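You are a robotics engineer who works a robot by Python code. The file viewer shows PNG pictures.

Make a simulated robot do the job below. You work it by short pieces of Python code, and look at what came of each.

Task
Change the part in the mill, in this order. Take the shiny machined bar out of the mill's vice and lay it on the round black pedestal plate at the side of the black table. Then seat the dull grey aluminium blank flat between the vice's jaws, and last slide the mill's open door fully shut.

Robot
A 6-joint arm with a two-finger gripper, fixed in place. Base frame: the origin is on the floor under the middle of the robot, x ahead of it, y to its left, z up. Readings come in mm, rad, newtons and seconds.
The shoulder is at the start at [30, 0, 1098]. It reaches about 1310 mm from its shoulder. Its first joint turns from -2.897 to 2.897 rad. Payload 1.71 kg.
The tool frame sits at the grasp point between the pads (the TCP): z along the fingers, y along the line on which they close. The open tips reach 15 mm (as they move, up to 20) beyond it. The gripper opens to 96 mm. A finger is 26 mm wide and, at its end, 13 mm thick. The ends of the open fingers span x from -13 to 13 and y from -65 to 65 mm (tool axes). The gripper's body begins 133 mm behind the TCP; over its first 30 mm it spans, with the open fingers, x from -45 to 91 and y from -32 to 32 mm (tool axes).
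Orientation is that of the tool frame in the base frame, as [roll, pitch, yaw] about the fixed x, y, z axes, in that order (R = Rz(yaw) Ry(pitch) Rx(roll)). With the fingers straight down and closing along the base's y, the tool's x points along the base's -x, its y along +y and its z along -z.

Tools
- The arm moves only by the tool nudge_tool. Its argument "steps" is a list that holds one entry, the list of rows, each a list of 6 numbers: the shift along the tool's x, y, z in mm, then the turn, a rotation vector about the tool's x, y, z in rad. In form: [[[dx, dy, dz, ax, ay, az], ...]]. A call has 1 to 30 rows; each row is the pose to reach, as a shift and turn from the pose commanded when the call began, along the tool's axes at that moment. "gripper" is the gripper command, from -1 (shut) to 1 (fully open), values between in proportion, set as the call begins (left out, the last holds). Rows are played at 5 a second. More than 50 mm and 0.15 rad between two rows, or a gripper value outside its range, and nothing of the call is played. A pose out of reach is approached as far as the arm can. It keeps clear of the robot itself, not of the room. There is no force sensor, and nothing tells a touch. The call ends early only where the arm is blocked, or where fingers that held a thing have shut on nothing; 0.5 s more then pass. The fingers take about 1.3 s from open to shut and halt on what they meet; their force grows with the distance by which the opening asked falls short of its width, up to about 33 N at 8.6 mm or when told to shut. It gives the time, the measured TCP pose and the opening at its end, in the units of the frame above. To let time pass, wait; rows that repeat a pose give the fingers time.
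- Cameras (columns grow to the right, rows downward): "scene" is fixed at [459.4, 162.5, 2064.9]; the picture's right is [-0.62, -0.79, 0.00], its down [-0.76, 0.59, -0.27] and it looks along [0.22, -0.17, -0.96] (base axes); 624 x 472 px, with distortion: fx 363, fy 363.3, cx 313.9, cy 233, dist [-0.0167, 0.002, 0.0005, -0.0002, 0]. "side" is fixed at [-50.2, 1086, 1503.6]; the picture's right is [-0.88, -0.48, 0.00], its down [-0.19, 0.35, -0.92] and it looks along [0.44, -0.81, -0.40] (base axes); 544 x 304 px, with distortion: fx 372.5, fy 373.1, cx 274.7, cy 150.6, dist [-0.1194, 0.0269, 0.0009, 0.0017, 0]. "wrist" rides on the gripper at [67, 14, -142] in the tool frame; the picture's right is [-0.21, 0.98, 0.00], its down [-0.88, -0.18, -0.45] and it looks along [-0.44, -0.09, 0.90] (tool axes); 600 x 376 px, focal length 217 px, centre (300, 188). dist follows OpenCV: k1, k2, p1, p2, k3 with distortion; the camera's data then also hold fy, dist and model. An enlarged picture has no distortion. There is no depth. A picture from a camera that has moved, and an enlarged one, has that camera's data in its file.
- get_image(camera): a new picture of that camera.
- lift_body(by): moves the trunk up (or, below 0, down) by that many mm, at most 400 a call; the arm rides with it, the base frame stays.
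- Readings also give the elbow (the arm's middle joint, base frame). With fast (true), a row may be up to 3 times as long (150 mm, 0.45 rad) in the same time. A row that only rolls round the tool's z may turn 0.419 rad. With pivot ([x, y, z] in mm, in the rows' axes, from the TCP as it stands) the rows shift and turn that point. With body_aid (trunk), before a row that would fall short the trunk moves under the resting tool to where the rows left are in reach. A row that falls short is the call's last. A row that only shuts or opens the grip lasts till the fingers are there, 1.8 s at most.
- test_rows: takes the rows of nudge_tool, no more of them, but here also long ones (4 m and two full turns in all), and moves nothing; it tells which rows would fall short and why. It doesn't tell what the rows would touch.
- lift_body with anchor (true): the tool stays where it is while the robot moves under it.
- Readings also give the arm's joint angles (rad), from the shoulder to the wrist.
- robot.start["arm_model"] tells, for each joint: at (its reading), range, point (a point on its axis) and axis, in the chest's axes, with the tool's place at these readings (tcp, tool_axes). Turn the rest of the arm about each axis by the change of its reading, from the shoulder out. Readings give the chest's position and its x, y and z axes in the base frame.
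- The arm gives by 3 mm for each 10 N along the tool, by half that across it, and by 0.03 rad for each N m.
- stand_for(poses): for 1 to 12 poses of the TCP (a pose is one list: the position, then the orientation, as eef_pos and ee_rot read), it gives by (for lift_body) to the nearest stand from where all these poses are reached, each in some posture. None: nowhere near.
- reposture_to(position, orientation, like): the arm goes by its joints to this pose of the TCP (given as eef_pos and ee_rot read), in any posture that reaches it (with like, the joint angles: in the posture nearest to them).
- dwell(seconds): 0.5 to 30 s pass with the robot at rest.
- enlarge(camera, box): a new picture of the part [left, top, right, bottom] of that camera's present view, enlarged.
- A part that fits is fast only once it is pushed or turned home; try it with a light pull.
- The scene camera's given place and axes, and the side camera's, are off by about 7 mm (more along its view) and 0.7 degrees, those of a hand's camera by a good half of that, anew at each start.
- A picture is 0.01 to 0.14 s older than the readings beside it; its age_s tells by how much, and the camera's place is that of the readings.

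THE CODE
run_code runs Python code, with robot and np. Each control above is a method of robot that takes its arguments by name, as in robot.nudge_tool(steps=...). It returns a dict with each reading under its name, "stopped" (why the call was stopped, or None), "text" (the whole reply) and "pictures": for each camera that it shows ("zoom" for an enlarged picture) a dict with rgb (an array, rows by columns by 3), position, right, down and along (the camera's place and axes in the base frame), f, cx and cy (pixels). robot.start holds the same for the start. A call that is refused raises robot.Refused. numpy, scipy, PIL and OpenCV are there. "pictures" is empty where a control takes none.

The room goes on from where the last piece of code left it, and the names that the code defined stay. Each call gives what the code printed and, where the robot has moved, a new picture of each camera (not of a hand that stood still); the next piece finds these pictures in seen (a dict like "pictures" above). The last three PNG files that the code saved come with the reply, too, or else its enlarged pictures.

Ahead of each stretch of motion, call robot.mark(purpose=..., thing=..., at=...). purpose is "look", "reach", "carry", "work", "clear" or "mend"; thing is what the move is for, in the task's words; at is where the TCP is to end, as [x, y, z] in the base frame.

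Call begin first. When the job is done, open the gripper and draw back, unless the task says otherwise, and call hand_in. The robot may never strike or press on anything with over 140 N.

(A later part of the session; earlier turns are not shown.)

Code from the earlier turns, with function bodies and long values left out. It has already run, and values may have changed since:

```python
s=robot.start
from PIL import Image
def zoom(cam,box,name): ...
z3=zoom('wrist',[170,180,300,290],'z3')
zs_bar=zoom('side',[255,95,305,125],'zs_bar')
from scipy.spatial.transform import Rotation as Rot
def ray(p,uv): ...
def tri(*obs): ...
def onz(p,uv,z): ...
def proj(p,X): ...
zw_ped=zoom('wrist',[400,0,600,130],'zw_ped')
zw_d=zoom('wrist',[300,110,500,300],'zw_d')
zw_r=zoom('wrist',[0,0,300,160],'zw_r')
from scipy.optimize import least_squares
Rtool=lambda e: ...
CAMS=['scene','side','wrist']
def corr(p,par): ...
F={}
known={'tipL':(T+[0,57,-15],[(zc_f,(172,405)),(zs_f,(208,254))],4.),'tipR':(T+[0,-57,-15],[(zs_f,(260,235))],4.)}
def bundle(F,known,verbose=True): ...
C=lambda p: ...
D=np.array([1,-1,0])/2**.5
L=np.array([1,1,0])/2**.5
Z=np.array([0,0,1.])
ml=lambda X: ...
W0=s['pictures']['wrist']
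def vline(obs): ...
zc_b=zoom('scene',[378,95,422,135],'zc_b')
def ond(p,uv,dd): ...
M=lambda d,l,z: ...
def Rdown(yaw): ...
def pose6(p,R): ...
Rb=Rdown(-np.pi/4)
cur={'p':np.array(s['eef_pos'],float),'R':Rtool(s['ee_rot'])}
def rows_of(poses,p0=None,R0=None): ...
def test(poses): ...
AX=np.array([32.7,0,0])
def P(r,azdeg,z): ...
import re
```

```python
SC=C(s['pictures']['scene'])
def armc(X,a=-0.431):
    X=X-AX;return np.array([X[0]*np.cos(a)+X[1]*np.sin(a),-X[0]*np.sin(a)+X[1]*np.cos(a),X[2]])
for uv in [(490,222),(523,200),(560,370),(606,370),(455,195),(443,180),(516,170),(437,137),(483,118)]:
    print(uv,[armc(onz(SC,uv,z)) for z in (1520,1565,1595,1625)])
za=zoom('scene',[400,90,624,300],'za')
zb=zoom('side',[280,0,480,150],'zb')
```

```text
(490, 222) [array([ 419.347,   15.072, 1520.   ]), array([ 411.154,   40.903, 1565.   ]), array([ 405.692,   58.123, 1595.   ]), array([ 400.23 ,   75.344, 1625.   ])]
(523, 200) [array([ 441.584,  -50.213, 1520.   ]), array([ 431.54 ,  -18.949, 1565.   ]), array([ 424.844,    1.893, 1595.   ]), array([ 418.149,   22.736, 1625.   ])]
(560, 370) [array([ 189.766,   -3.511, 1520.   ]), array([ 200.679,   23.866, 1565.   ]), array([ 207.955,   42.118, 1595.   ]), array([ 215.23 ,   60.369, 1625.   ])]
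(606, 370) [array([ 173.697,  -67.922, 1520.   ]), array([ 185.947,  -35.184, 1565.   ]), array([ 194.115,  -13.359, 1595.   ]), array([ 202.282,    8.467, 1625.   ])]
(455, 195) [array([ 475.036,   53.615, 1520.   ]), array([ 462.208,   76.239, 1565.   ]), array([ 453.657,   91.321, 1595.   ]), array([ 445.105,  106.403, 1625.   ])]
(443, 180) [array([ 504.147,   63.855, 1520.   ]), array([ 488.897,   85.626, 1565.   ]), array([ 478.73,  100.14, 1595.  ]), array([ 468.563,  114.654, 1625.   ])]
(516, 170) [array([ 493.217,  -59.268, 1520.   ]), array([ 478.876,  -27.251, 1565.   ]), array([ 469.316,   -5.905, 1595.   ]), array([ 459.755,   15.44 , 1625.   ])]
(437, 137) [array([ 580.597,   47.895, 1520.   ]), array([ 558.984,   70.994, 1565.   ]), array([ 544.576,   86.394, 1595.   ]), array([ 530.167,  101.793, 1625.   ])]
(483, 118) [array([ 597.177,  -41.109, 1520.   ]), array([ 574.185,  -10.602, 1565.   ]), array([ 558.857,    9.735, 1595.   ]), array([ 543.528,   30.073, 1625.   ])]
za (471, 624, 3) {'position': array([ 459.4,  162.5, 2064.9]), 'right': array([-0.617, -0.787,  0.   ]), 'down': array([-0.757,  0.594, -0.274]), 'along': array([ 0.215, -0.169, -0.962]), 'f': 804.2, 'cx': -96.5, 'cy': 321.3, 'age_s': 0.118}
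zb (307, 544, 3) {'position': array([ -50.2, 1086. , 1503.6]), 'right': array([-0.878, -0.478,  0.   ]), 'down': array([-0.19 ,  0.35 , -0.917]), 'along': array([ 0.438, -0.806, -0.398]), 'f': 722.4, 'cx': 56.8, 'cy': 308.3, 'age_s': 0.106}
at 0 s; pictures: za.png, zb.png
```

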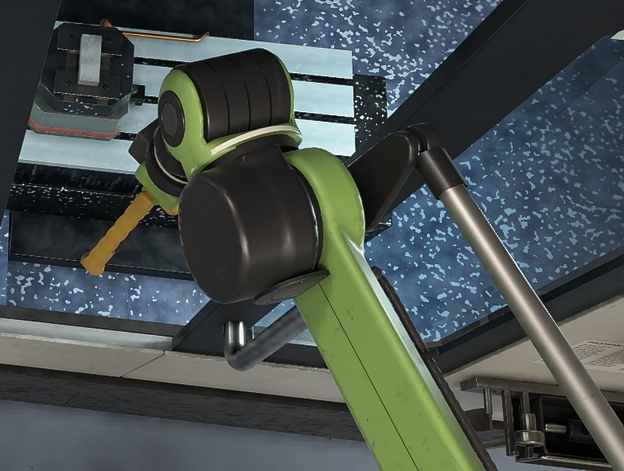

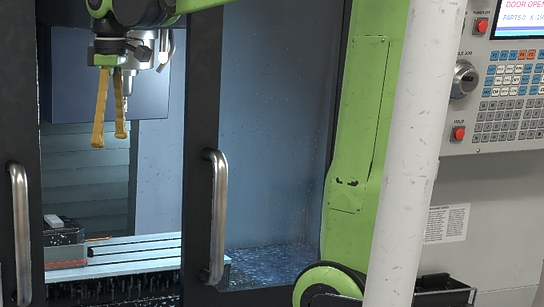

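```python
from scipy.interpolate import CubicSpline, PchipInterpolator
def plan(wps,vmax=42,wmax=0.12,p0=None,R0=None,nmin=3):
    p0=cur['p'] if p0 is None else p0; R0=cur['R'] if R0 is None else R0
    ps=np.array([p0]+[w[0] for w in wps],float);Rs=[R0]+[w[1] for w in wps]
    rv=np.array([Rot.from_matrix(R@R0.T).as_rotvec() for R in Rs])
    seg=np.maximum(np.linalg.norm(np.diff(ps,axis=0),axis=1)/vmax,np.linalg.norm(np.diff(rv,axis=0),axis=1)/wmax)+1e-6
    t=np.r_[0,np.cumsum(seg)]
    Bm=np.stack([D,L,Z])
    fp=PchipInterpolator(t,ps@Bm.T);fr=PchipInterpolator(t,rv)
    tt=np.linspace(0,t[-1],800);pp=fp(tt);rr=fr(tt)
    c=np.r_[0,np.cumsum(np.maximum(np.linalg.norm(np.diff(pp,axis=0),axis=1)/vmax,np.linalg.norm(np.diff(rr,axis=0),axis=1)/wmax))]
    n=nmin
    while True:
        w=np.minimum(1,np.minimum(np.arange(1,n+1)/2.5,(np.arange(n,0,-1)-0.3)/3.))
        if w.sum()>=c[-1]: break
        n+=1
    u=np.interp(np.cumsum(w)/w.sum()*c[-1],c,tt);u[-1]=t[-1]
    return [(fp(x)@Bm,Rot.from_rotvec(fr(x)).as_matrix()@R0) for x in u]
def show(r):
    p=np.array(r['eef_pos']);R=Rtool(r['ee_rot'])
    print('stopped',r['stopped'],'pos',p,'mill',ml(p),'err',p-cur['p'],'roterr',Rot.from_matrix(R@cur['R'].T).as_rotvec(),'gap',r['finger_gap'],'q',r['joint angles'],'trunk',r.get('trunk travel left (down, up)'),'t',r['clock'])
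def go(poses,gap=None,**kw):
    if gap is not None: kw['gripper']=float(gap/48-1)
    r=robot.nudge_tool(steps=[rows_of(poses)],**kw)
    cur['p'],cur['R']=np.array(poses[-1][0],float),poses[-1][1]
    show(r);return r
tgt=M(955,234,1045)
pl=plan([(M(800,234,1140),Rdown(-0.62)),(tgt,Rb)])
print(len(pl),test(pl))
robot.mark(purpose='reach',thing='shiny machined bar',at=list(map(float,M(962.6,234,987))))
r=go(pl,gap=64)
print(r['text'])
```

```text
13 every row is in reach
stopped None pos [ 839.4 -510.3 1046.9] mill [ 954.382  232.709 1046.9  ] err [-1.35  -0.476  1.9  ] roterr [-0.003  0.003 -0.002] gap 63.9 q [0.574, 0.892, 0.0, 1.787, 0.007, 1.557, 0.213] trunk [-265.0, 125.0] t 3.7
clock: 3.7
eef_pos: [839.4, -510.3, 1046.9]
ee_rot: [-3.138, 0.0, 2.354]
finger_gap: 63.9
joint angles: [0.574, 0.892, 0.0, 1.787, 0.007, 1.557, 0.213]
elbow: [357.7, -210.9, 1411.6]
joints allow a turn about the tool's z of: [2.793, -3.142]
trunk travel left (down, up): [-265.0, 125.0]
chest position: [17.3, -0.3, 1096.4]
chest axes: [[0.9999, 0.0002, -0.0157], [-0.0002, 1.0, 0.0001], [0.0157, -0.0001, 0.9999]]
at 4 s; pictures: scene, wrist, side
```

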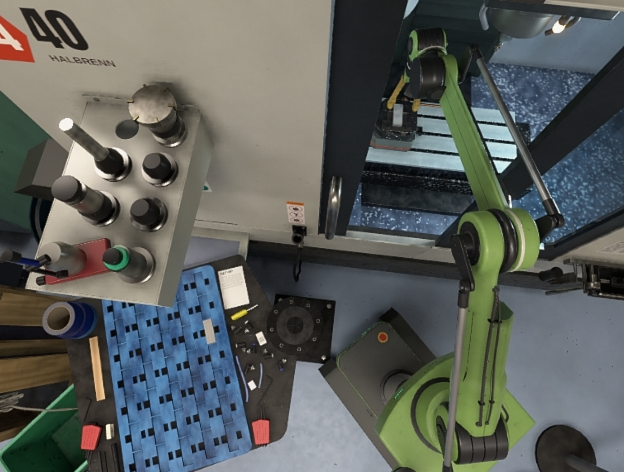

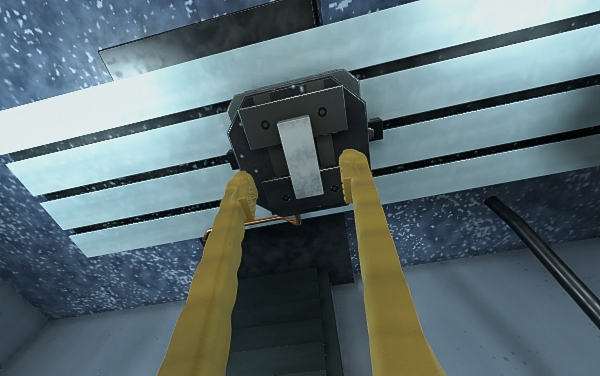

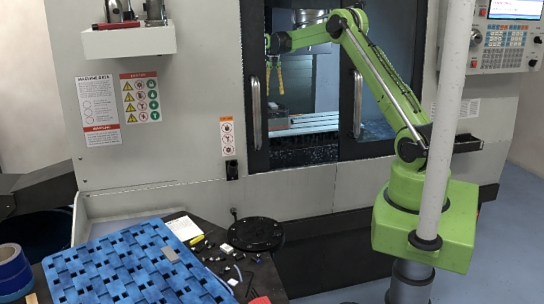

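```python
def zm(cam,box,name):
    p=robot.enlarge(camera=cam,box=box)['pictures']['zoom'];p['cam']=cam
    Image.fromarray(p['rgb']).save(name+'.png');return p
r1=r
w1=zm('wrist',[215,75,390,215],'w1')
s1=zm('side',[250,78,305,122],'s1')
c1=zm('scene',[372,85,432,140],'c1')
```

```text
at 4 s; pictures: w1.png, s1.png, c1.png
```

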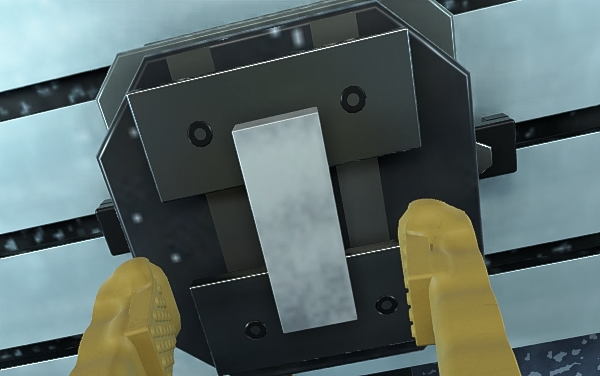

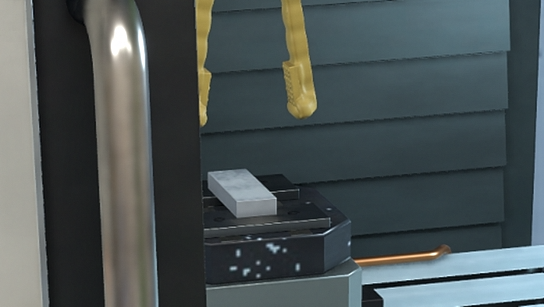

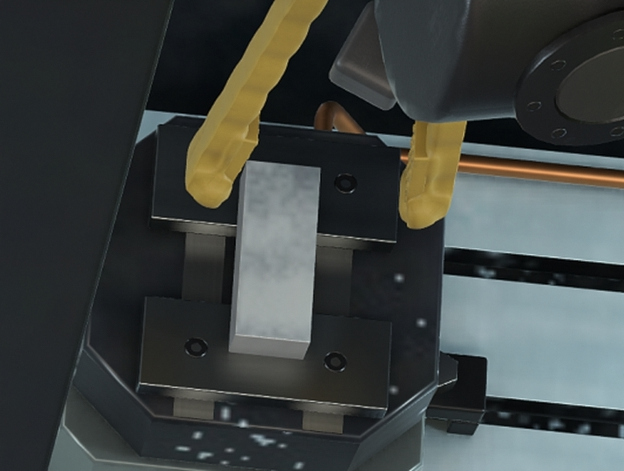

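```python
w1a=zm('wrist',[232,85,332,165],'w1a')
w1b=zm('wrist',[250,145,350,215],'w1b')
s1b=zm('side',[262,98,296,118],'s1b')
for i,(a,b,c) in enumerate([((245,103),(152,77),(357,319)),((348,113),(207,73),(283,333)),((333,352),(253,117),(232,130)),((231,344),(195,121),(318,112))]):
    F['bar%d'%i]=[(zc_b,a),(zs_bar,b),(w1,c)]
F['jawscrewL']=[(zc_b,(176,359)),(z3,(293,232)),(w1,(352,99))]
F['scrFR']=[(zc_b,(367,380)),(w1,(200,133))]
F['scrRR']=[(zc_b,(381,134)),(w1,(255,329))]
F['scrRL']=[(zc_b,(194,114)),(w1,(386,305))]
F['jF_fr']=[(zc_b,(439,444)),(w1,(127,94)),(zs_bar,(332,147))]
F['jF_fl']=[(zc_b,(98,408)),(w1,(408,30))]
F['jF_rl']=[(zc_b,(106,290)),(w1,(421,148))]
F['jF_rr']=[(zc_b,(445,324)),(w1,(162,202))]
F['jR_fr']=[(zc_b,(451,214)),(w1,(191,288)),(zs_bar,(286,103))]
F['barbotL']=[(zc_b,(222,366)),(zs_bar,(195,145)),(w1,(316,107))]
F['barbotR']=[(zc_b,(327,375)),(zs_bar,(254,140)),(w1,(235,125))]
par,XX=bundle(F,known)
for n in XX:
    if n[:3] in('bar','jaw','scr','jF_','jR_'): print(n,ml(XX[n]))
```

```text
[[ 0.349  0.917  4.55  -0.006  0.004  0.002]
 [ 0.807 -2.273 -6.131  0.006 -0.008 -0.   ]
 [ 1.626  1.263  8.063 -0.001 -0.001  0.003]] 32.51826530568954
bolt0 [593.855 153.477 750.213] [array([-0. , -0.2]), array([0. , 0.1]), array([ 0.1, -0.1])]
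bolt1 [545.555 113.338 749.357] [array([0. , 0.4]), array([-1.1, -0.4]), array([-0.6, -0.5])]
bolt2 [482.96  119.28  750.755] [array([-0.5, -0.3]), array([ 0.2, -0.1]), array([-0.2, -0.3])]
bolt3 [442.526 167.191 751.828] [array([ 0.7, -0.4]), array([0.1, 0.5]), array([0.6, 0.3])]
bolt4 [448.53  229.654 751.399] [array([ 0. , -0.4]), array([0.8, 0.3]), array([0.5, 0.4])]
bolt5 [496.747 269.666 751.449] [array([0.1, 0.2]), array([-0.2, -0.1]), array([-0.1, -0. ])]
bolt6 [559.624 264.398 750.431] [array([-0.2, -0.2]), array([-0.2, -0.1]), array([-0.2, -0.4])]
bolt7 [599.669 216.275 749.511] [array([-0.8,  0.1]), array([ 0.6, -0.2]), array([-0.3, -0. ])]
ped [521.419 191.879 751.079] [array([-0.2,  0.6]), array([ 0.1, -0.3]), array([-0.3,  0.3])]
blank0 [731.582 434.944 761.827] [array([-0.5,  1.8]), array([-0.1, -0.9]), array([-1. ,  0.6])]
blank1 [719.054 408.119 761.714] [array([-1.6, -0. ]), array([ 0.9, -0.4]), array([-0.6, -0.6])]
blank2 [644.465 440.055 761.224] [array([-0.2, -1.8]), array([0.6, 0.9]), array([ 0.7, -0.6])]
blank3 [656.654 466.016 762.88 ] [array([-0.,  0.]), array([1.3, 0.8]), array([0.7, 1.3])]
bar0 [ 884.838 -532.164  978.866] [array([ 0.8, -0.3]), array([-0.6,  0.3]), array([ 0.4, -0.7])]
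bar1 [ 863.863 -553.738  978.553] [array([-0.3, -0.3]), array([1.2, 0.1]), array([ 0.4, -0.2])]
bar2 [ 806.941 -496.659  978.425] [array([-0.1,  0.9]), array([-0.1, -0.7]), array([0.2, 0.7])]
bar3 [ 827.767 -475.659  978.197] [array([-0.3, -1. ]), array([0. , 0.7]), array([-0.7, -0.7])]
jawscrewL [ 837.472 -466.629  966.263] [array([0.8, 0.5]), array([-0.3, -0.1]), array([1.3, 0.2])]
doorR_bot [ 428.671 -366.577  806.868] [array([ 0.2, -1. ]), array([ 2.6, -0.1]), array([1.6, 0.4])]
paper1 [683.372 274.215 738.887] [array([ 0.7, -0.2]), array([-0.6,  0.2]), array([ 0.3, -0.1])]
paper2 [718.113 353.52  741.569] [array([2.5, 0.8]), array([-3.2, -0.7]), array([-0.2, -0.4])]
scrFR [ 797.878 -505.957  966.334] [array([0.6, 0.1]), array([ 0.7, -0.2])]
scrRR [ 856.028 -563.44   968.371] [array([0.4, 0.1]), array([ 0.6, -0.1])]
scrRL [ 896.272 -525.451  966.331] [array([0.2, 0.3]), array([0.4, 0.4])]
jF_fr [ 769.573 -508.781  965.142] [array([0.1, 0.7]), array([-0.1,  0.5]), array([-0.5, -0.5])]
jF_fl [ 840.154 -438.585  965.075] [array([-0.2, -0.1]), array([-0.3, -0.1])]
jF_rl [ 868.819 -467.179  963.477] [array([-0.2, -0.2]), array([-0.3, -0.1])]
jF_rr [ 797.882 -536.847  965.54 ] [array([ 0., -0.]), array([ 0., -0.])]
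jR_fr [ 824.134 -563.016  965.769] [array([-0.3, -0.1]), array([-1.1,  0.1]), array([-0.7,  0.2])]
barbotL [ 827.853 -475.835  966.084] [array([ 0.1, -0.5]), array([0.2, 0.4]), array([ 0. , -0.4])]
barbotR [ 806.593 -497.313  966.44 ] [array([-1.3,  0.3]), array([ 0.1, -0.5]), array([-1.4,  0.7])]
bar0 [1001.972  249.378  978.866]
bar1 [1002.395  219.291  978.553]
bar2 [921.784 219.402 978.425]
bar3 [921.662 248.978 978.197]
jawscrewL [922.139 262.226 966.263]
scrFR [921.951 206.42  966.334]
scrRR [1003.716  206.892  968.371]
scrRL [1005.31   262.21   966.331]
jF_fr [903.932 184.408 965.142]
jF_fl [904.205 283.952 965.075]
jF_rl [944.693 284.002 963.477]
jF_rr [943.796 184.579 965.54 ]
jR_fr [980.863 184.638 965.769]
barbotL [921.846 248.914 966.084]
barbotR [922.001 218.694 966.44 ]
at 4 s; pictures: w1a.png, w1b.png, s1b.png
```

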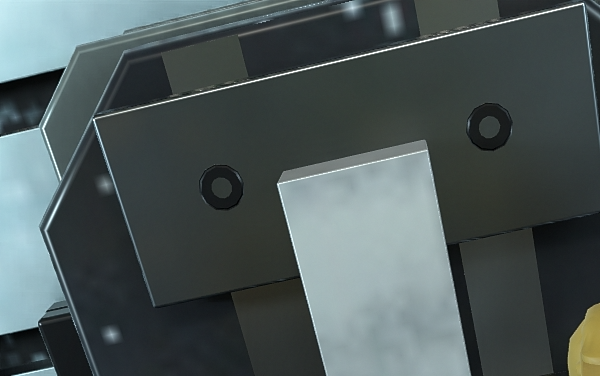

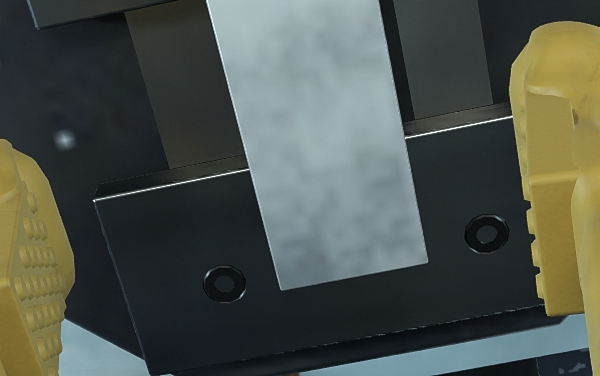

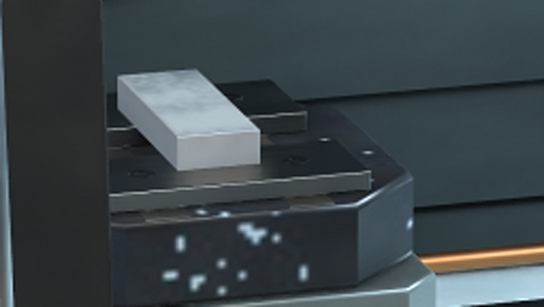

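```python
s1c=zm('side',[266,82,296,100],'s1c')
c1c=zm('scene',[380,88,428,116],'c1c')
Tp=np.array(r1['eef_pos']);Rt=Rtool(r1['ee_rot'])
from PIL import ImageDraw
def overlay(p,pts,name,lines=()):
    im=Image.fromarray(p['rgb']);k=2;im=im.resize((im.width*k,im.height*k),Image.LANCZOS);dr=ImageDraw.Draw(im)
    for X in pts:
        u,v=(proj(C(p),X)[0]+.5)*k-.5;dr.ellipse([u-2,v-2,u+2,v+2],outline=(255,0,0))
    for ln in lines:
        uv=(proj(C(p),np.array(ln))+.5)*k-.5;dr.line([tuple(x) for x in uv],fill=(255,0,0))
    im.save(name+'.png')
ln=[]
for sy in (1,-1):
    ln.append([Tp+Rt@np.array(x) for x in [(-13,sy*32,18),(13,sy*32,18),(13,sy*45,18),(-13,sy*45,18),(-13,sy*32,18)]])
    ln.append([Tp+Rt@np.array(x) for x in [(-13,sy*32,0),(13,sy*32,0)]])
overlay(s1c,[],'o1',ln);overlay(c1c,[],'o2',ln);overlay(w1,[],'o3',ln)
```

```text
at 4 s; pictures: o1.png, o2.png, o3.png
```

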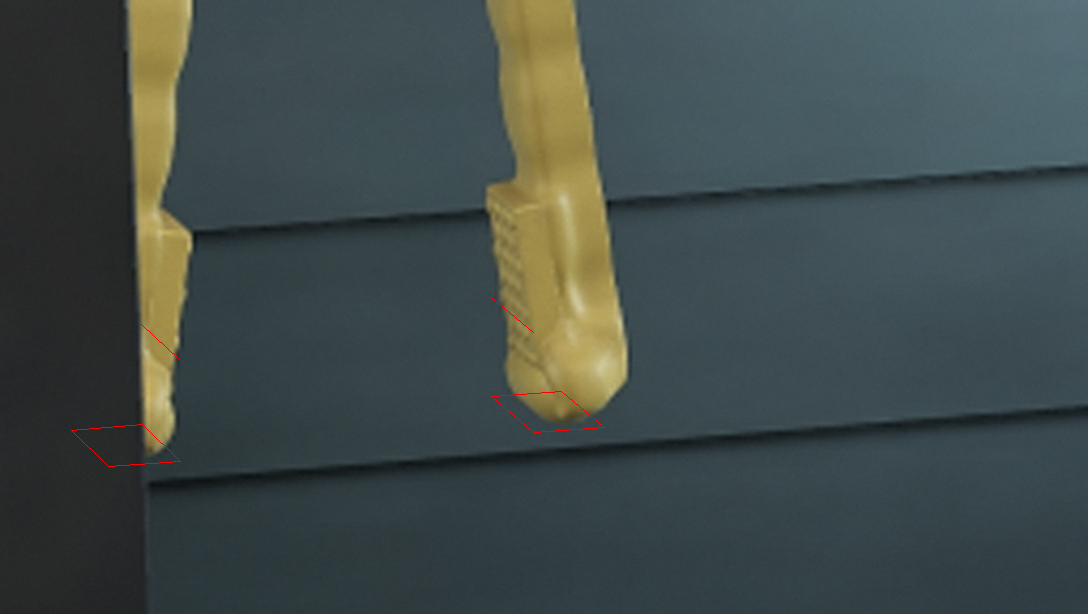

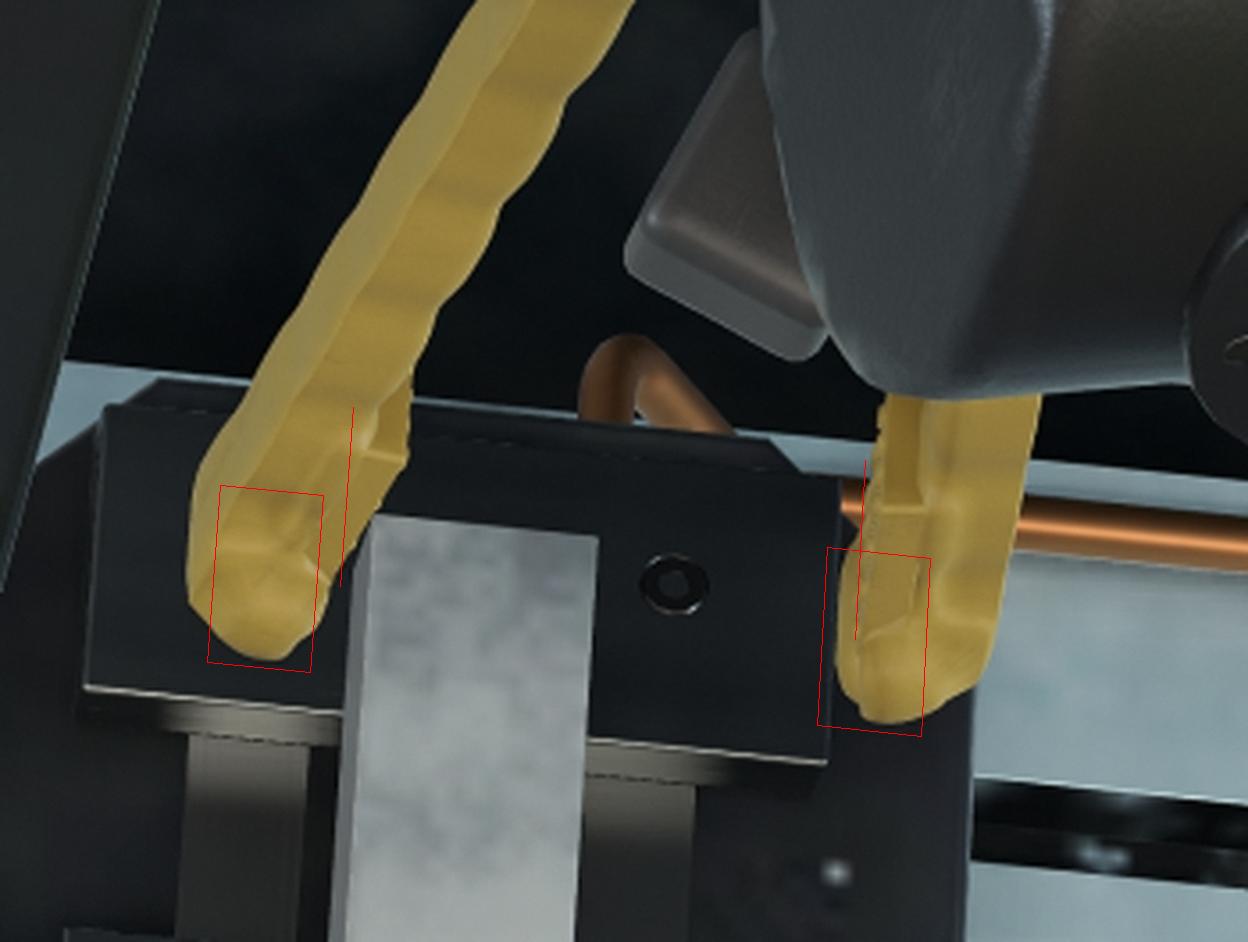

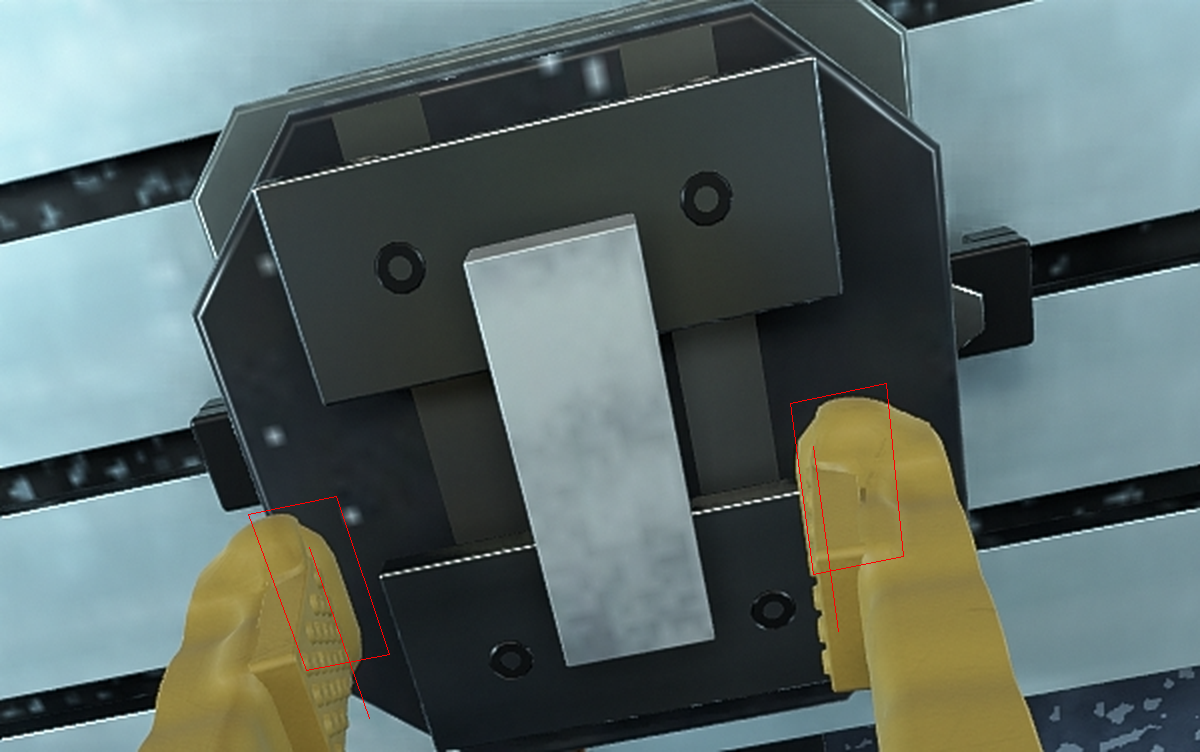

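```python
off=np.array(r1['eef_pos'])-cur['p']
tgt=M(962.2,234.3,986.5)
pl=plan([(M(961.5,234.3,1010)-off,Rb),(tgt-off,Rb)],vmax=20)
print(len(pl))
r2=go(pl)
w2=zm('wrist',[200,90,400,250],'w2')
s2=zm('side',[262,94,298,118],'s2')
c2=zm('scene',[372,85,432,140],'c2')
```

```text
6
stopped None pos [ 847.1 -514.6  985.4] mill [962.867 235.113 985.4  ] err [-0.303 -0.373  0.8  ] roterr [-0.003  0.003 -0.002] gap 63.9 q [0.574, 0.956, 0.0, 1.864, 0.007, 1.557, 0.213] trunk [-265.0, 125.0] t 5.3
at 5 s; pictures: scene, wrist, side, w2.png, s2.png, c2.png
```

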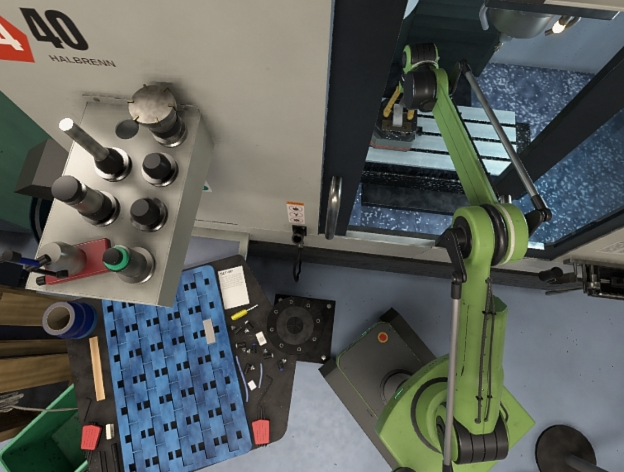

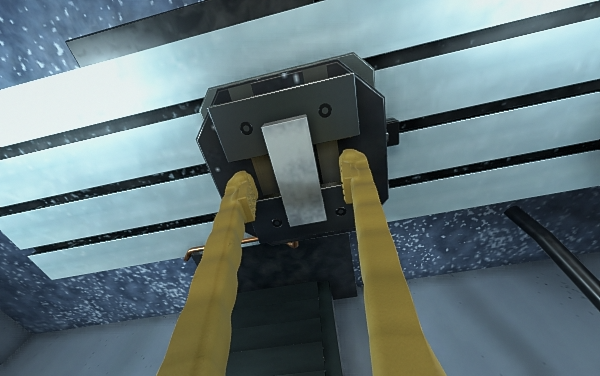

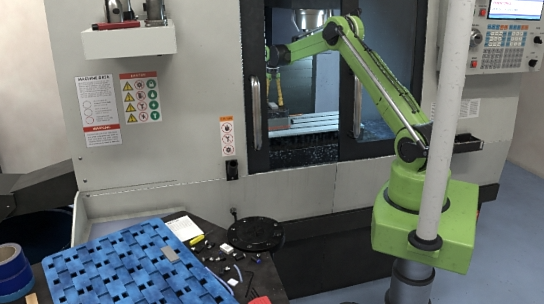

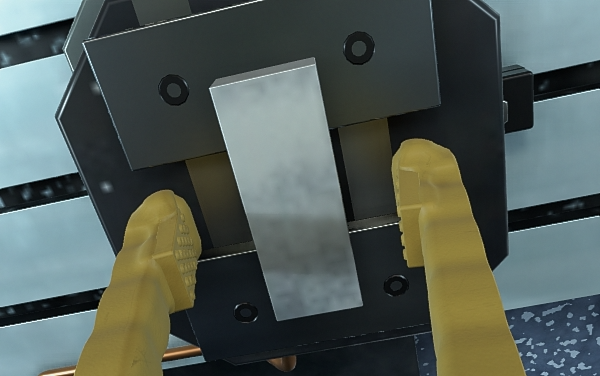

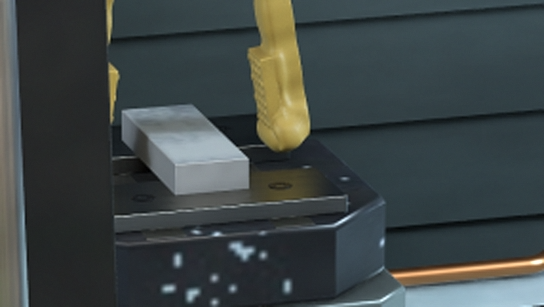

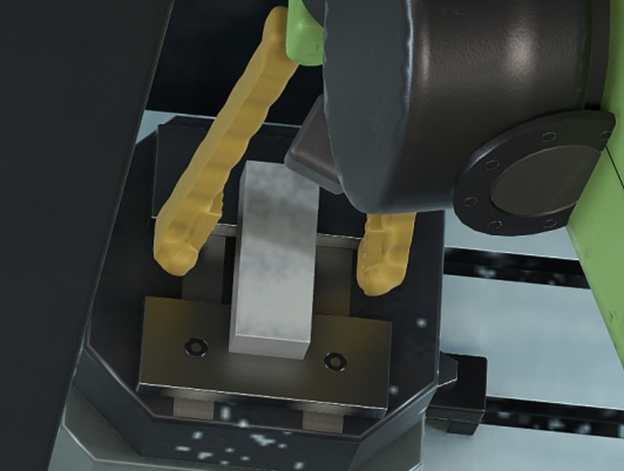

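```python
for n,uv in [('bar0',(362,305)),('bar1',(276,321)),('bar2',(209,87)),('bar3',(316,64)),('jawscrewL',(359,48)),('scrFR',(173,89)),('scrRR',(245,313)),('scrRL',(396,285)),('jF_fr',(83,41)),('jF_rl',(439,106)),('jF_rr',(131,170))]:
    print(n,proj(C(w2),XX[n])-uv)
    F[n].append((w2,uv))
par,XX=bundle(F,known,False);print(par.reshape(3,6))
for n in XX:
    if n[:3] in('bar','jaw','scr','jF_','jR_'): print(n,ml(XX[n]))
print(XX['ped'])
r3=go([(cur['p'],cur['R'])],gap=0)
w3=zm('wrist',[200,90,400,250],'w3')
s3=zm('side',[262,94,298,118],'s3')
```

```text
bar0 [[ 0.515 -1.935]]
bar1 [[ 0.614 -2.313]]
bar2 [[ 1.174 -1.004]]
bar3 [[-1.462 -1.905]]
jawscrewL [[-0.548 -0.355]]
scrFR [[ 2.289 -0.929]]
scrRR [[ 0.755 -2.298]]
scrRL [[-0.743 -0.456]]
jF_fr [[1.723 0.921]]
jF_rl [[-0.704 -0.27 ]]
jF_rr [[ 2.007 -1.12 ]]
[[ 0.778  0.07   6.404 -0.006  0.004  0.002]
 [ 0.914 -1.808 -3.17   0.007 -0.008 -0.   ]
 [ 1.757  0.57   7.948 -0.003 -0.001  0.002]]
bar0 [1001.173  249.365  980.45 ]
bar1 [1001.562  219.444  980.258]
bar2 [921.377 219.522 979.871]
bar3 [921.455 249.127 979.502]
jawscrewL [921.725 262.23  967.752]
scrFR [921.493 206.507 967.948]
scrRR [1001.838  207.447  971.743]
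scrRL [1004.081  262.274  968.399]
jF_fr [903.432 184.751 966.713]
jF_fl [903.987 283.805 966.241]
jF_rl [944.117 283.891 965.004]
jF_rr [943.153 184.862 967.349]
jR_fr [980.116 184.95  967.412]
barbotL [921.44  248.947 967.542]
barbotR [921.582 218.855 967.918]
[522.082 190.431 751.934]
stopped None pos [ 846.9 -515.4  987. ] mill [963.292 234.406 987.   ] err [-0.503 -1.173  2.4  ] roterr [-0.001  0.005 -0.002] gap 29.7 q [0.572, 0.956, 0.0, 1.862, 0.005, 1.559, 0.215] trunk [-265.0, 125.0] t 6.4
at 6 s; pictures: scene, wrist, side, w3.png, s3.png
```

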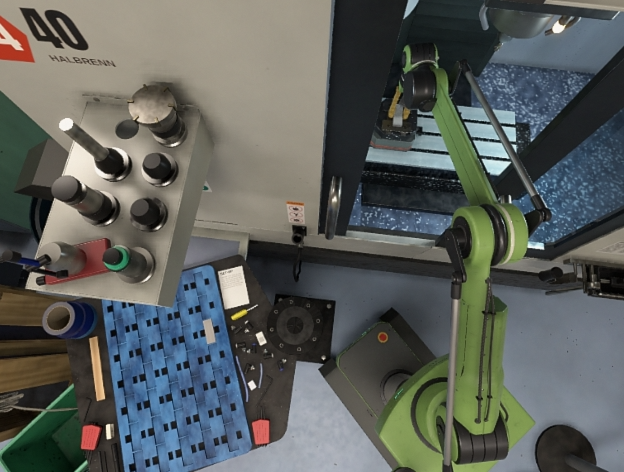

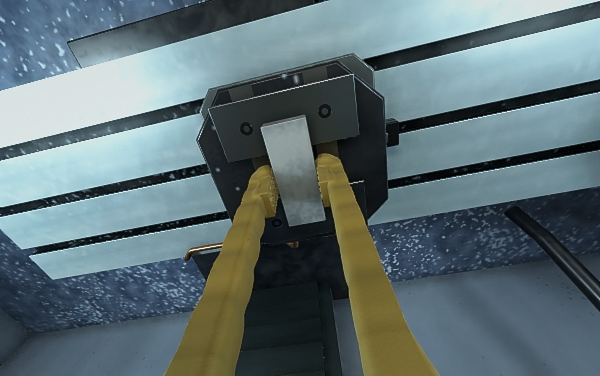

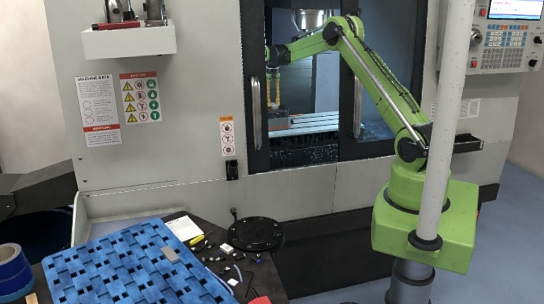

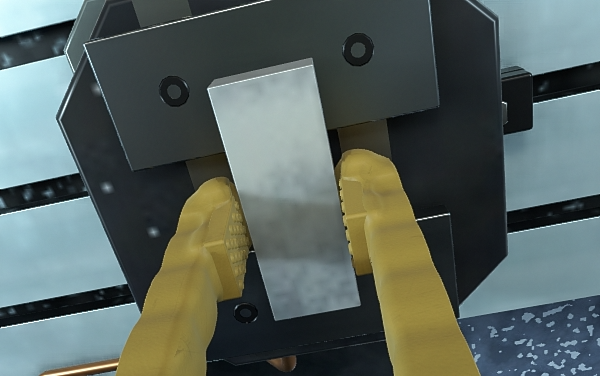

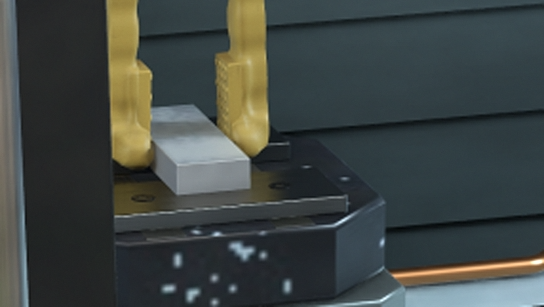

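```python
SC=C(s['pictures']['scene']);SD=C(s['pictures']['side'])
for a,b in [((25,288),(81,32)),((159,304),(174,27)),((173,306),(176,53))]:
    X,e=tri((SC,a),(SD,b));print(X,ml(X),e)
off=np.array([-0.7,-0.67,1.7])
Rp=Rdown(-0.388)
PED=np.array([521.7,191.2,751.2])
wp=[(cur['p']+Z*25,Rb),(M(930,228,1030),Rb),(M(620,185,1030),Rb),(P(495,-22,1015),Rdown(-.7)),(P(480,0,930),Rdown(-.52)),(PED+Z*75,Rp)]
pl=plan(wp)
print(len(pl),test(pl))
for p,R in pl: print(ml(p),np.linalg.norm((p-AX)[:2]).round())
for dr in (0,10,20):
    print(dr,test(pl[::2]+[pl[-1],(PED+Z*17+dr*np.array([.93,.365,0]),Rp)]))
```

```text
[ 827.353  504.306 1432.596] [ 228.429  941.625 1432.596] [0.1, 0.1]
[ 662.61   337.508 1430.784] [ 229.882  707.19  1430.784] [2.1, 2.1]
[ 664.326  337.148 1363.139] [ 231.35   708.149 1363.139] [1.6, 1.6]
25 every row is in reach
[ 962.818  235.591 1001.232] 963.0
[ 945.782  231.437 1025.832] 946.0
[ 905.664  223.327 1030.   ] 905.0
[ 864.852  215.412 1030.   ] 863.0
[ 823.994  207.742 1030.   ] 822.0
[ 783.032  200.646 1030.   ] 780.0
[ 741.927  194.44  1030.   ] 739.0
[ 700.655  189.471 1030.   ] 698.0
[ 659.22  186.15 1030.  ] 657.0
[ 617.67   185.013 1029.994] 616.0
[ 576.337  188.678 1028.305] 577.0
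[ 535.844  197.124 1024.358] 541.0
[ 496.565  209.354 1018.516] 509.0
[ 460.658  227.61  1009.255] 483.0
[434.089 255.5   993.921] 472.0
[412.943 286.569 976.184] 470.0
[393.509 318.229 957.524] 474.0
[373.087 349.09  938.601] 478.0
[349.482 377.765 919.95 ] 482.0
[325.167 405.605 900.926] 487.0
[300.681 432.937 881.391] 495.0
[276.023 459.749 861.359] 505.0
[253.68  483.423 842.916] 515.0
[239.538 498.103 831.106] 522.0
[233.699 504.096 826.2  ] 525.0
0 would fall short: row 15 (row 15: joint 3 at its end (1 is at the shoulder); short by 5.0 mm and 0.0 rad; the last pose is in reach with the trunk moved by -50.0 mm; with body_aid the robot looks for a place from which the rows are in reach)
10 every row is in reach
20 every row is in reach
at 6 s; pictures: scene, wrist, side
```

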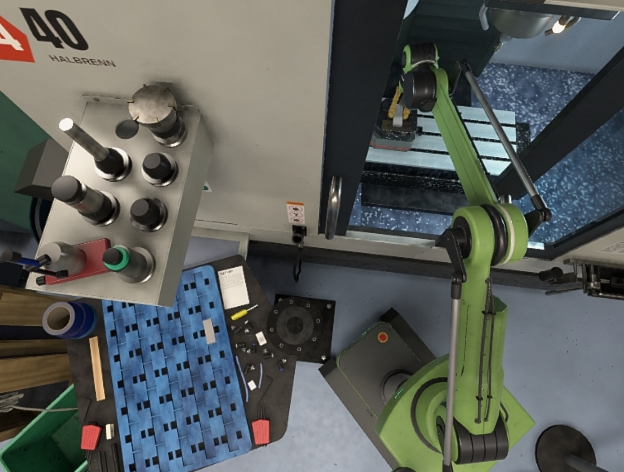

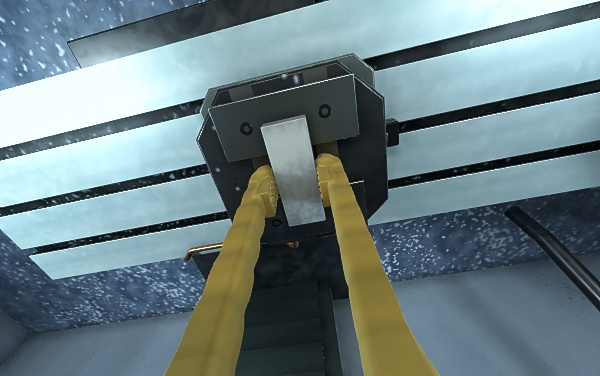

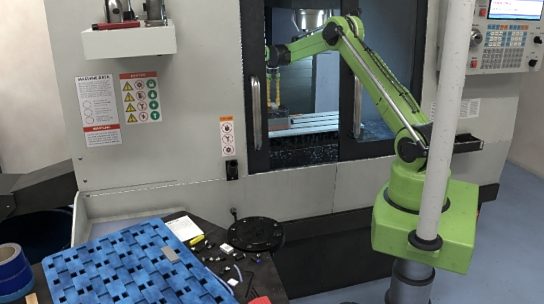

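```python
LOG=[]
PL=PED+14*np.array([.93,.365,0])
wp[-1]=(PL+Z*60,Rp)
pl=plan(wp);print(len(pl),test(pl))
robot.mark(purpose='carry',thing='shiny machined bar',at=list(map(float,PL+Z*20)))
r4=go(pl)
w4=zm('wrist',[150,30,450,270],'w4')
s4=zm('side',[220,195,296,255],'s4')
c4=zm('scene',[378,95,422,135],'c4')
```

```text
26 every row is in reach
stopped None pos [533.8 194.2 811.2] mill [240.133 514.774 811.2  ] err [-0.92 -2.11  0.  ] roterr [-0.002 -0.003 -0.001] gap 29.7 q [-0.379, 0.597, 0.0, 2.827, -0.007, 1.555, 0.768] trunk [-265.0, 125.0] t 12.0
at 12 s; pictures: scene, wrist, side, w4.png, s4.png, c4.png
```

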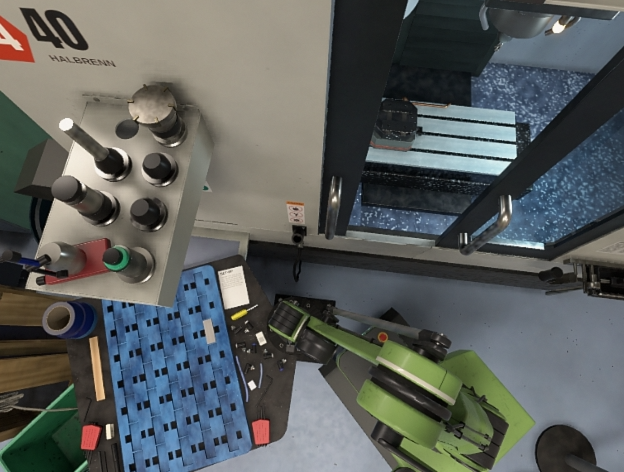

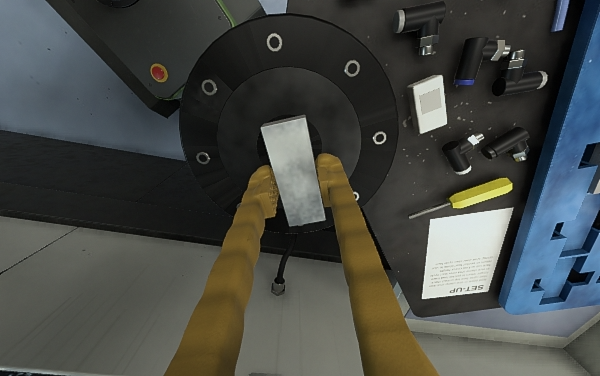

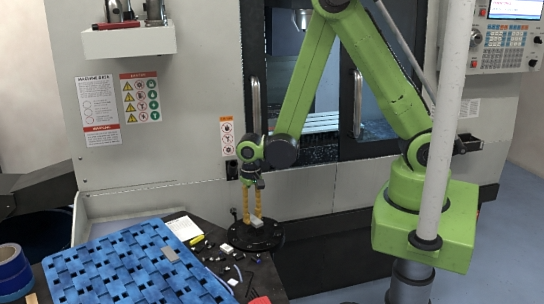

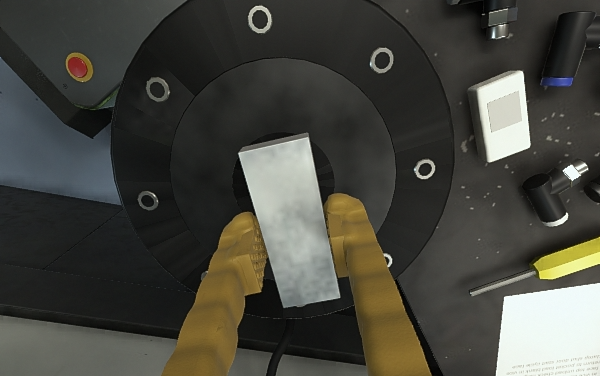

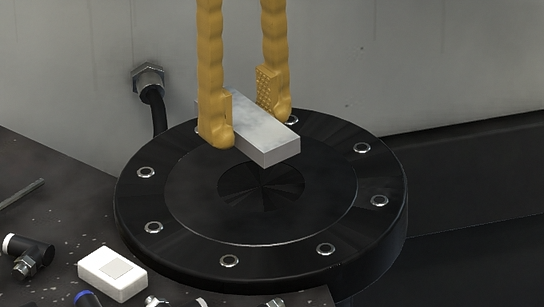

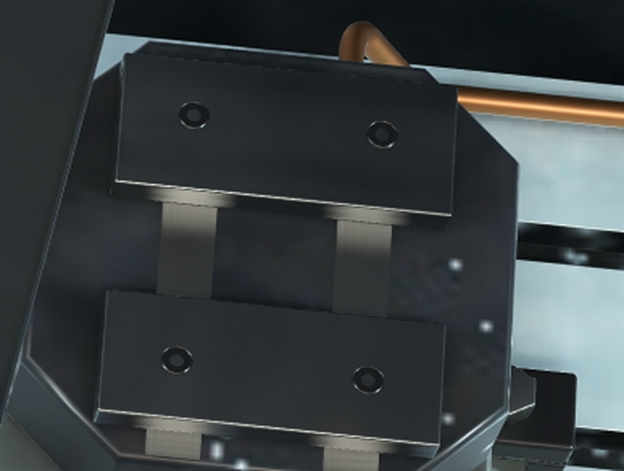

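```python
for uv in [(260,19),(382,60),(425,168),(158,89),(147,200)]:
    dd=[np.linalg.norm(proj(C(w4),XX['bolt%d'%i])[0]-uv) for i in range(8)];i=int(np.argmin(dd));print(i,proj(C(w4),XX['bolt%d'%i])[0]-uv)
    F['bolt%d'%i].append((w4,uv))
F['paper1'].append((w4,(504,296)))
for i,(a,b) in enumerate([((340,297),(195,100)),((283,308),(232,89)),((239,153),(300,137)),((309,137),(265,152))]):
    F['held%d'%i]=[(w4,a),(s4,b)]
for p in (z3,zw_ped,zw_d,zw_r,W0): p['shot']=0
for p in (w1,w1a,w1b): p['shot']=1
w2['shot']=2;w3['shot']=3;w4['shot']=4
for n,uv in [('jawscrewL',(358,49)),('scrFR',(173,91)),('scrRR',(245,313)),('jF_fr',(84,42)),('jF_rl',(438,107)),('jF_rr',(131,171))]: F[n].append((w3,uv))
def corr(p,par):
    i=CAMS.index(p['cam']); d=par[6*i:6*i+6].copy()
    k=p.get('shot')
    if k is not None and 18+6*k<len(par): d=d+par[18+6*k:24+6*k]
    B=np.stack([p['right'],p['down'],p['along']],1)
    q=dict(p); q['position']=p['position']+B@d[:3]
    B2=B@Rot.from_rotvec(d[3:]).as_matrix()
    q['right'],q['down'],q['along']=B2.T
    return q
def bundle(F,known,verbose=True):
    names=list(F)
    ns=1+max(p.get('shot',0) for n in names for p,_ in F[n]);npar=18+6*ns
    X0=np.array([tri(*F[n])[0] for n in names])
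    pics={}
    for j,n in enumerate(names):
        for p,uv in F[n]: pics.setdefault(id(p),[p,[],[]]);pics[id(p)][1].append(j);pics[id(p)][2].append(uv)
    sig=np.r_[[5,5,8,.008,.008,.008]*2,[2.7,2.7,5,.0045,.0045,.0045],[.8,.8,.8,.002,.002,.002]*ns]
    def res(v):
        par=v[:npar];X=v[npar:].reshape(-1,3);r=[par/sig]
        for p,j,uv in pics.values(): r.append(((proj(corr(p,par),X[j])-np.array(uv))/1.0).ravel())
        for n,(x,ob,sg) in known.items():
            for p,uv in ob: r.append((proj(corr(p,par),x)[0]-uv)/(sg*p['f']/np.linalg.norm(x-p['position'])))
        return np.concatenate(r)
    o=least_squares(res,np.r_[np.zeros(npar),X0.ravel()],x_scale=np.r_[sig/5,np.ones(X0.size)],loss='soft_l1',f_scale=2)
    par=o.x[:npar];X=dict(zip(names,o.x[npar:].reshape(-1,3)))
    print(par.reshape(-1,6),o.cost)
    return par,X
par,XX=bundle(F,known)
for n in XX: print(n,XX[n],ml(XX[n])[:2])
T4=np.array(r4['eef_pos']);R4=Rtool(r4['ee_rot'])
for i in range(4): print(R4.T@(XX['held%d'%i]-T4))
for uv in [(270,58),(172,160),(397,170)]:
    for z in (750,752,754): print(z,np.linalg.norm((onz(C(w4),uv,z)-XX['ped'])[:2]),end='; ')
    print()
for uv in [(262,246),(165,190),(358,185)]:
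    for z in (750,752,754): print(z,np.linalg.norm((onz(C(s4),uv,z)-XX['ped'])[:2]),end='; ')
    print()
```

```text
4 [-0.506  0.824]
5 [-2.316  0.411]
6 [-2.309 -0.233]
3 [-0.433 -0.554]
2 [ 2.098 -1.743]
[[ 1.362  0.465  7.45  -0.006  0.004  0.003]
 [-1.54  -5.434  0.15   0.004 -0.007 -0.   ]
 [ 0.508 -0.219  9.358 -0.002  0.002  0.004]
 [ 0.117  0.175  0.013 -0.    -0.001  0.001]
 [ 0.02   0.273 -0.298 -0.     0.    -0.001]
 [ 0.138 -0.122  0.596 -0.     0.001 -0.   ]
 [-0.092 -0.088 -0.383  0.    -0.    -0.   ]
 [-0.138 -0.256  0.273  0.     0.     0.001]] 49.52976681886504
bolt0 [593.971 152.738 751.974] [311.999 528.003]
bolt1 [545.833 112.776 751.066] [306.218 465.707]
bolt2 [483.181 118.435 752.937] [257.914 425.407]
bolt3 [443.374 166.623 753.489] [195.693 431.333]
bolt4 [449.126 228.534 753.467] [155.982 479.178]
bolt5 [497.169 268.466 753.425] [161.718 541.386]
bolt6 [559.698 263.291 752.157] [209.591 581.941]
bolt7 [599.823 215.322 751.4  ] [271.883 576.395]
ped [521.85  191.044 752.941] [233.915 504.093]
blank0 [731.225 433.131 764.151] [210.784 823.324]
blank1 [718.947 406.466 763.966] [220.958 795.787]
blank2 [644.723 438.126 763.602] [146.087 765.69 ]
blank3 [656.768 464.022 765.301] [136.292 792.518]
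bar0 [ 883.948 -531.999  977.864] [1001.226  248.865]
bar1 [ 863.033 -553.506  977.564] [1001.645  218.868]
bar2 [ 806.217 -496.442  977.589] [921.119 219.044]
bar3 [ 827.233 -475.545  977.303] [921.203 248.681]
jawscrewL [ 836.729 -466.425  965.339] [921.469 261.844]
doorR_bot [ 428.606 -365.437  807.627] [561.473  44.668]
paper1 [683.185 272.97  740.76 ] [290.065 676.104]
paper2 [718.389 352.364 743.51 ] [258.819 757.136]
scrFR [ 797.097 -505.889  965.453] [921.35  205.915]
scrRR [ 855.135 -562.958  967.75 ] [1002.743  206.601]
scrRL [ 895.072 -524.732  966.099] [1003.953  261.87 ]
jF_fr [ 768.977 -508.185  964.42 ] [903.09  184.408]
jF_fl [ 839.376 -438.461  964.32 ] [903.567 283.49 ]
jF_rl [ 867.88  -466.921  962.854] [943.847 283.521]
jF_rr [ 797.105 -536.442  964.878] [942.96  184.317]
jR_fr [ 823.362 -562.637  964.865] [980.049 184.36 ]
barbotL [ 827.098 -475.609  965.327] [921.153 248.54 ]
barbotR [ 805.891 -497.012  965.659] [921.291 218.41 ]
held0 [573.388 190.683 804.767] [270.613 540.28 ]
held1 [564.835 160.528 799.664] [285.888 512.909]
held2 [489.029 193.362 803.915] [209.068 482.523]
held3 [499.732 220.743 805.223] [197.275 509.453]
[-37.943  11.748   6.578]
[-41.432 -19.396  11.713]
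[ 41.144 -17.735   7.131]
[41.609 11.66   5.804]
750 65.48115442755292; 752 65.37740664117229; 754 65.27393576799615; 
750 65.97647833625196; 752 65.35349757464633; 754 64.73566509969714; 
750 65.89157276273802; 752 65.37507737649003; 754 64.86339412413106; 
750 61.814050187489194; 752 64.44527086633455; 754 67.07649640076667; 
750 65.10680899695845; 752 64.84992717118043; 754 64.71401740308004; 
750 65.88598225212175; 752 65.75620058630116; 754 65.7455708904228;
at 12 s; pictures: none, as the robot has not moved
```

```python
pl=plan([(np.r_[cur['p'][:2],770.5],Rp)],vmax=15);print(len(pl),test(pl))
r5=go(pl)
s5=zm('side',[236,212,282,244],'s5')
w5=zm('wrist',[150,30,450,270],'w5')
```

```text
5 every row is in reach
stopped None pos [532.7 194.7 772.4] mill [239.002 514.349 772.4  ] err [-2.02 -1.61  1.9 ] roterr [-0.    -0.004 -0.001] gap 29.7 q [-0.382, 0.693, 0.0, 2.911, -0.005, 1.555, 0.771] trunk [-265.0, 125.0] t 13.1
at 13 s; pictures: scene, wrist, side, s5.png, w5.png
```

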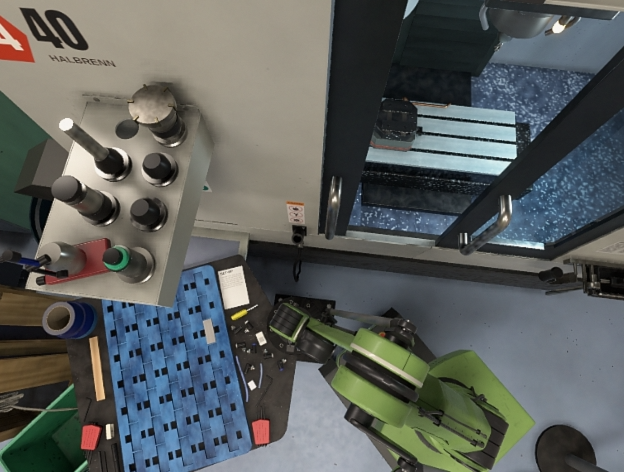

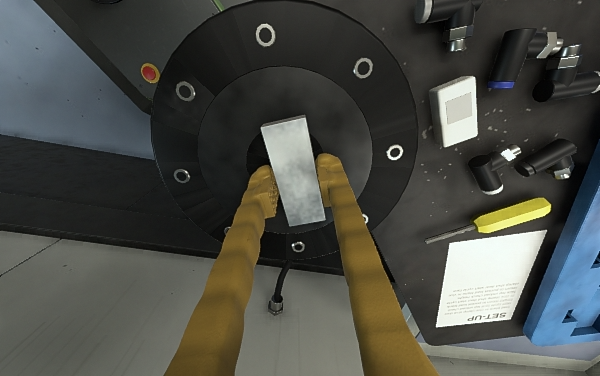

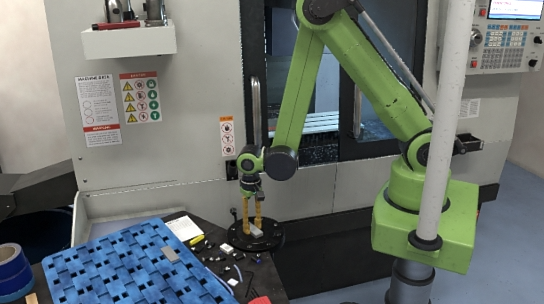

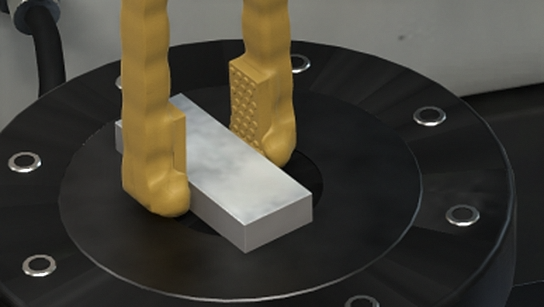

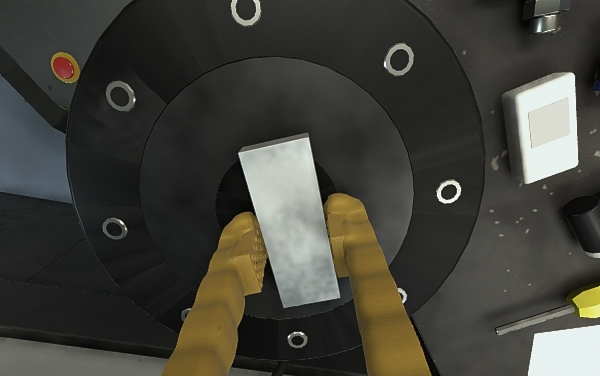

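```python
w5['shot']=5
for i,uv in [(4,(245.5,9)),(5,(398.5,60)),(6,(448.5,191)),(3,(120.5,96)),(2,(114.5,228)),(0,(297,339.5))]:
    print(i,proj(C(w5),XX['bolt%d'%i])[0]-uv);F['bolt%d'%i].append((w5,uv))
for i in range(4): F.pop('held%d'%i,None)
for i,(a,b) in enumerate([((340,297),(115,122)),((283,308),(180,94)),((239,153),(312,194)),((309,137),(246,225))]):
    F['put%d'%i]=[(w5,a),(s5,b)]
F['putb2']=[(w5,(242,147)),(s5,(312,222))];F['putb3']=[(w5,(307.5,132.5)),(s5,(246,252))]
par,XX=bundle(F,known)
for n in XX:
    if n[:3] in('put','bol','ped','bla'): print(n,XX[n])
```

```text
4 [-2.689  1.288]
5 [-0.985  2.659]
6 [-1.047  3.147]
3 [-4.165  2.34 ]
2 [-3.502  3.193]
0 [-0.948  2.517]
[[ 0.955  0.636  6.919 -0.006  0.004  0.003]
 [-0.133 -3.861 -2.442  0.005 -0.007  0.   ]
 [ 0.899  0.356  9.632 -0.001  0.001  0.003]
 [ 0.061  0.141  0.025 -0.    -0.     0.001]
 [ 0.059  0.288 -0.311 -0.     0.    -0.001]
 [ 0.112 -0.149  0.622 -0.     0.001 -0.   ]
 [-0.105 -0.116 -0.351  0.    -0.    -0.   ]
 [ 0.4   -0.64   0.558  0.001  0.     0.001]
 [-0.454  0.486 -0.312 -0.    -0.001 -0.   ]] 46.95466084916509
bolt0 [594.352 152.7   750.792]
bolt1 [546.143 112.805 749.666]
bolt2 [483.549 118.506 751.421]
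bolt3 [443.636 166.778 751.846]
bolt4 [449.426 228.801 751.879]
bolt5 [497.458 268.89  751.864]
bolt6 [560.153 263.754 750.693]
bolt7 [600.216 215.473 749.94 ]
ped [522.101 191.18  751.478]
blank0 [731.908 433.624 762.49 ]
blank1 [719.587 406.898 762.341]
blank2 [645.229 438.63  761.927]
blank3 [657.315 464.582 763.595]
put0 [574.677 192.939 763.063]
put1 [564.943 163.997 761.209]
put2 [489.139 195.694 762.436]
put3 [499.943 223.303 763.052]
putb2 [488.948 195.775 750.592]
putb3 [499.932 223.293 751.563]
at 13 s; pictures: none, as the robot has not moved
```

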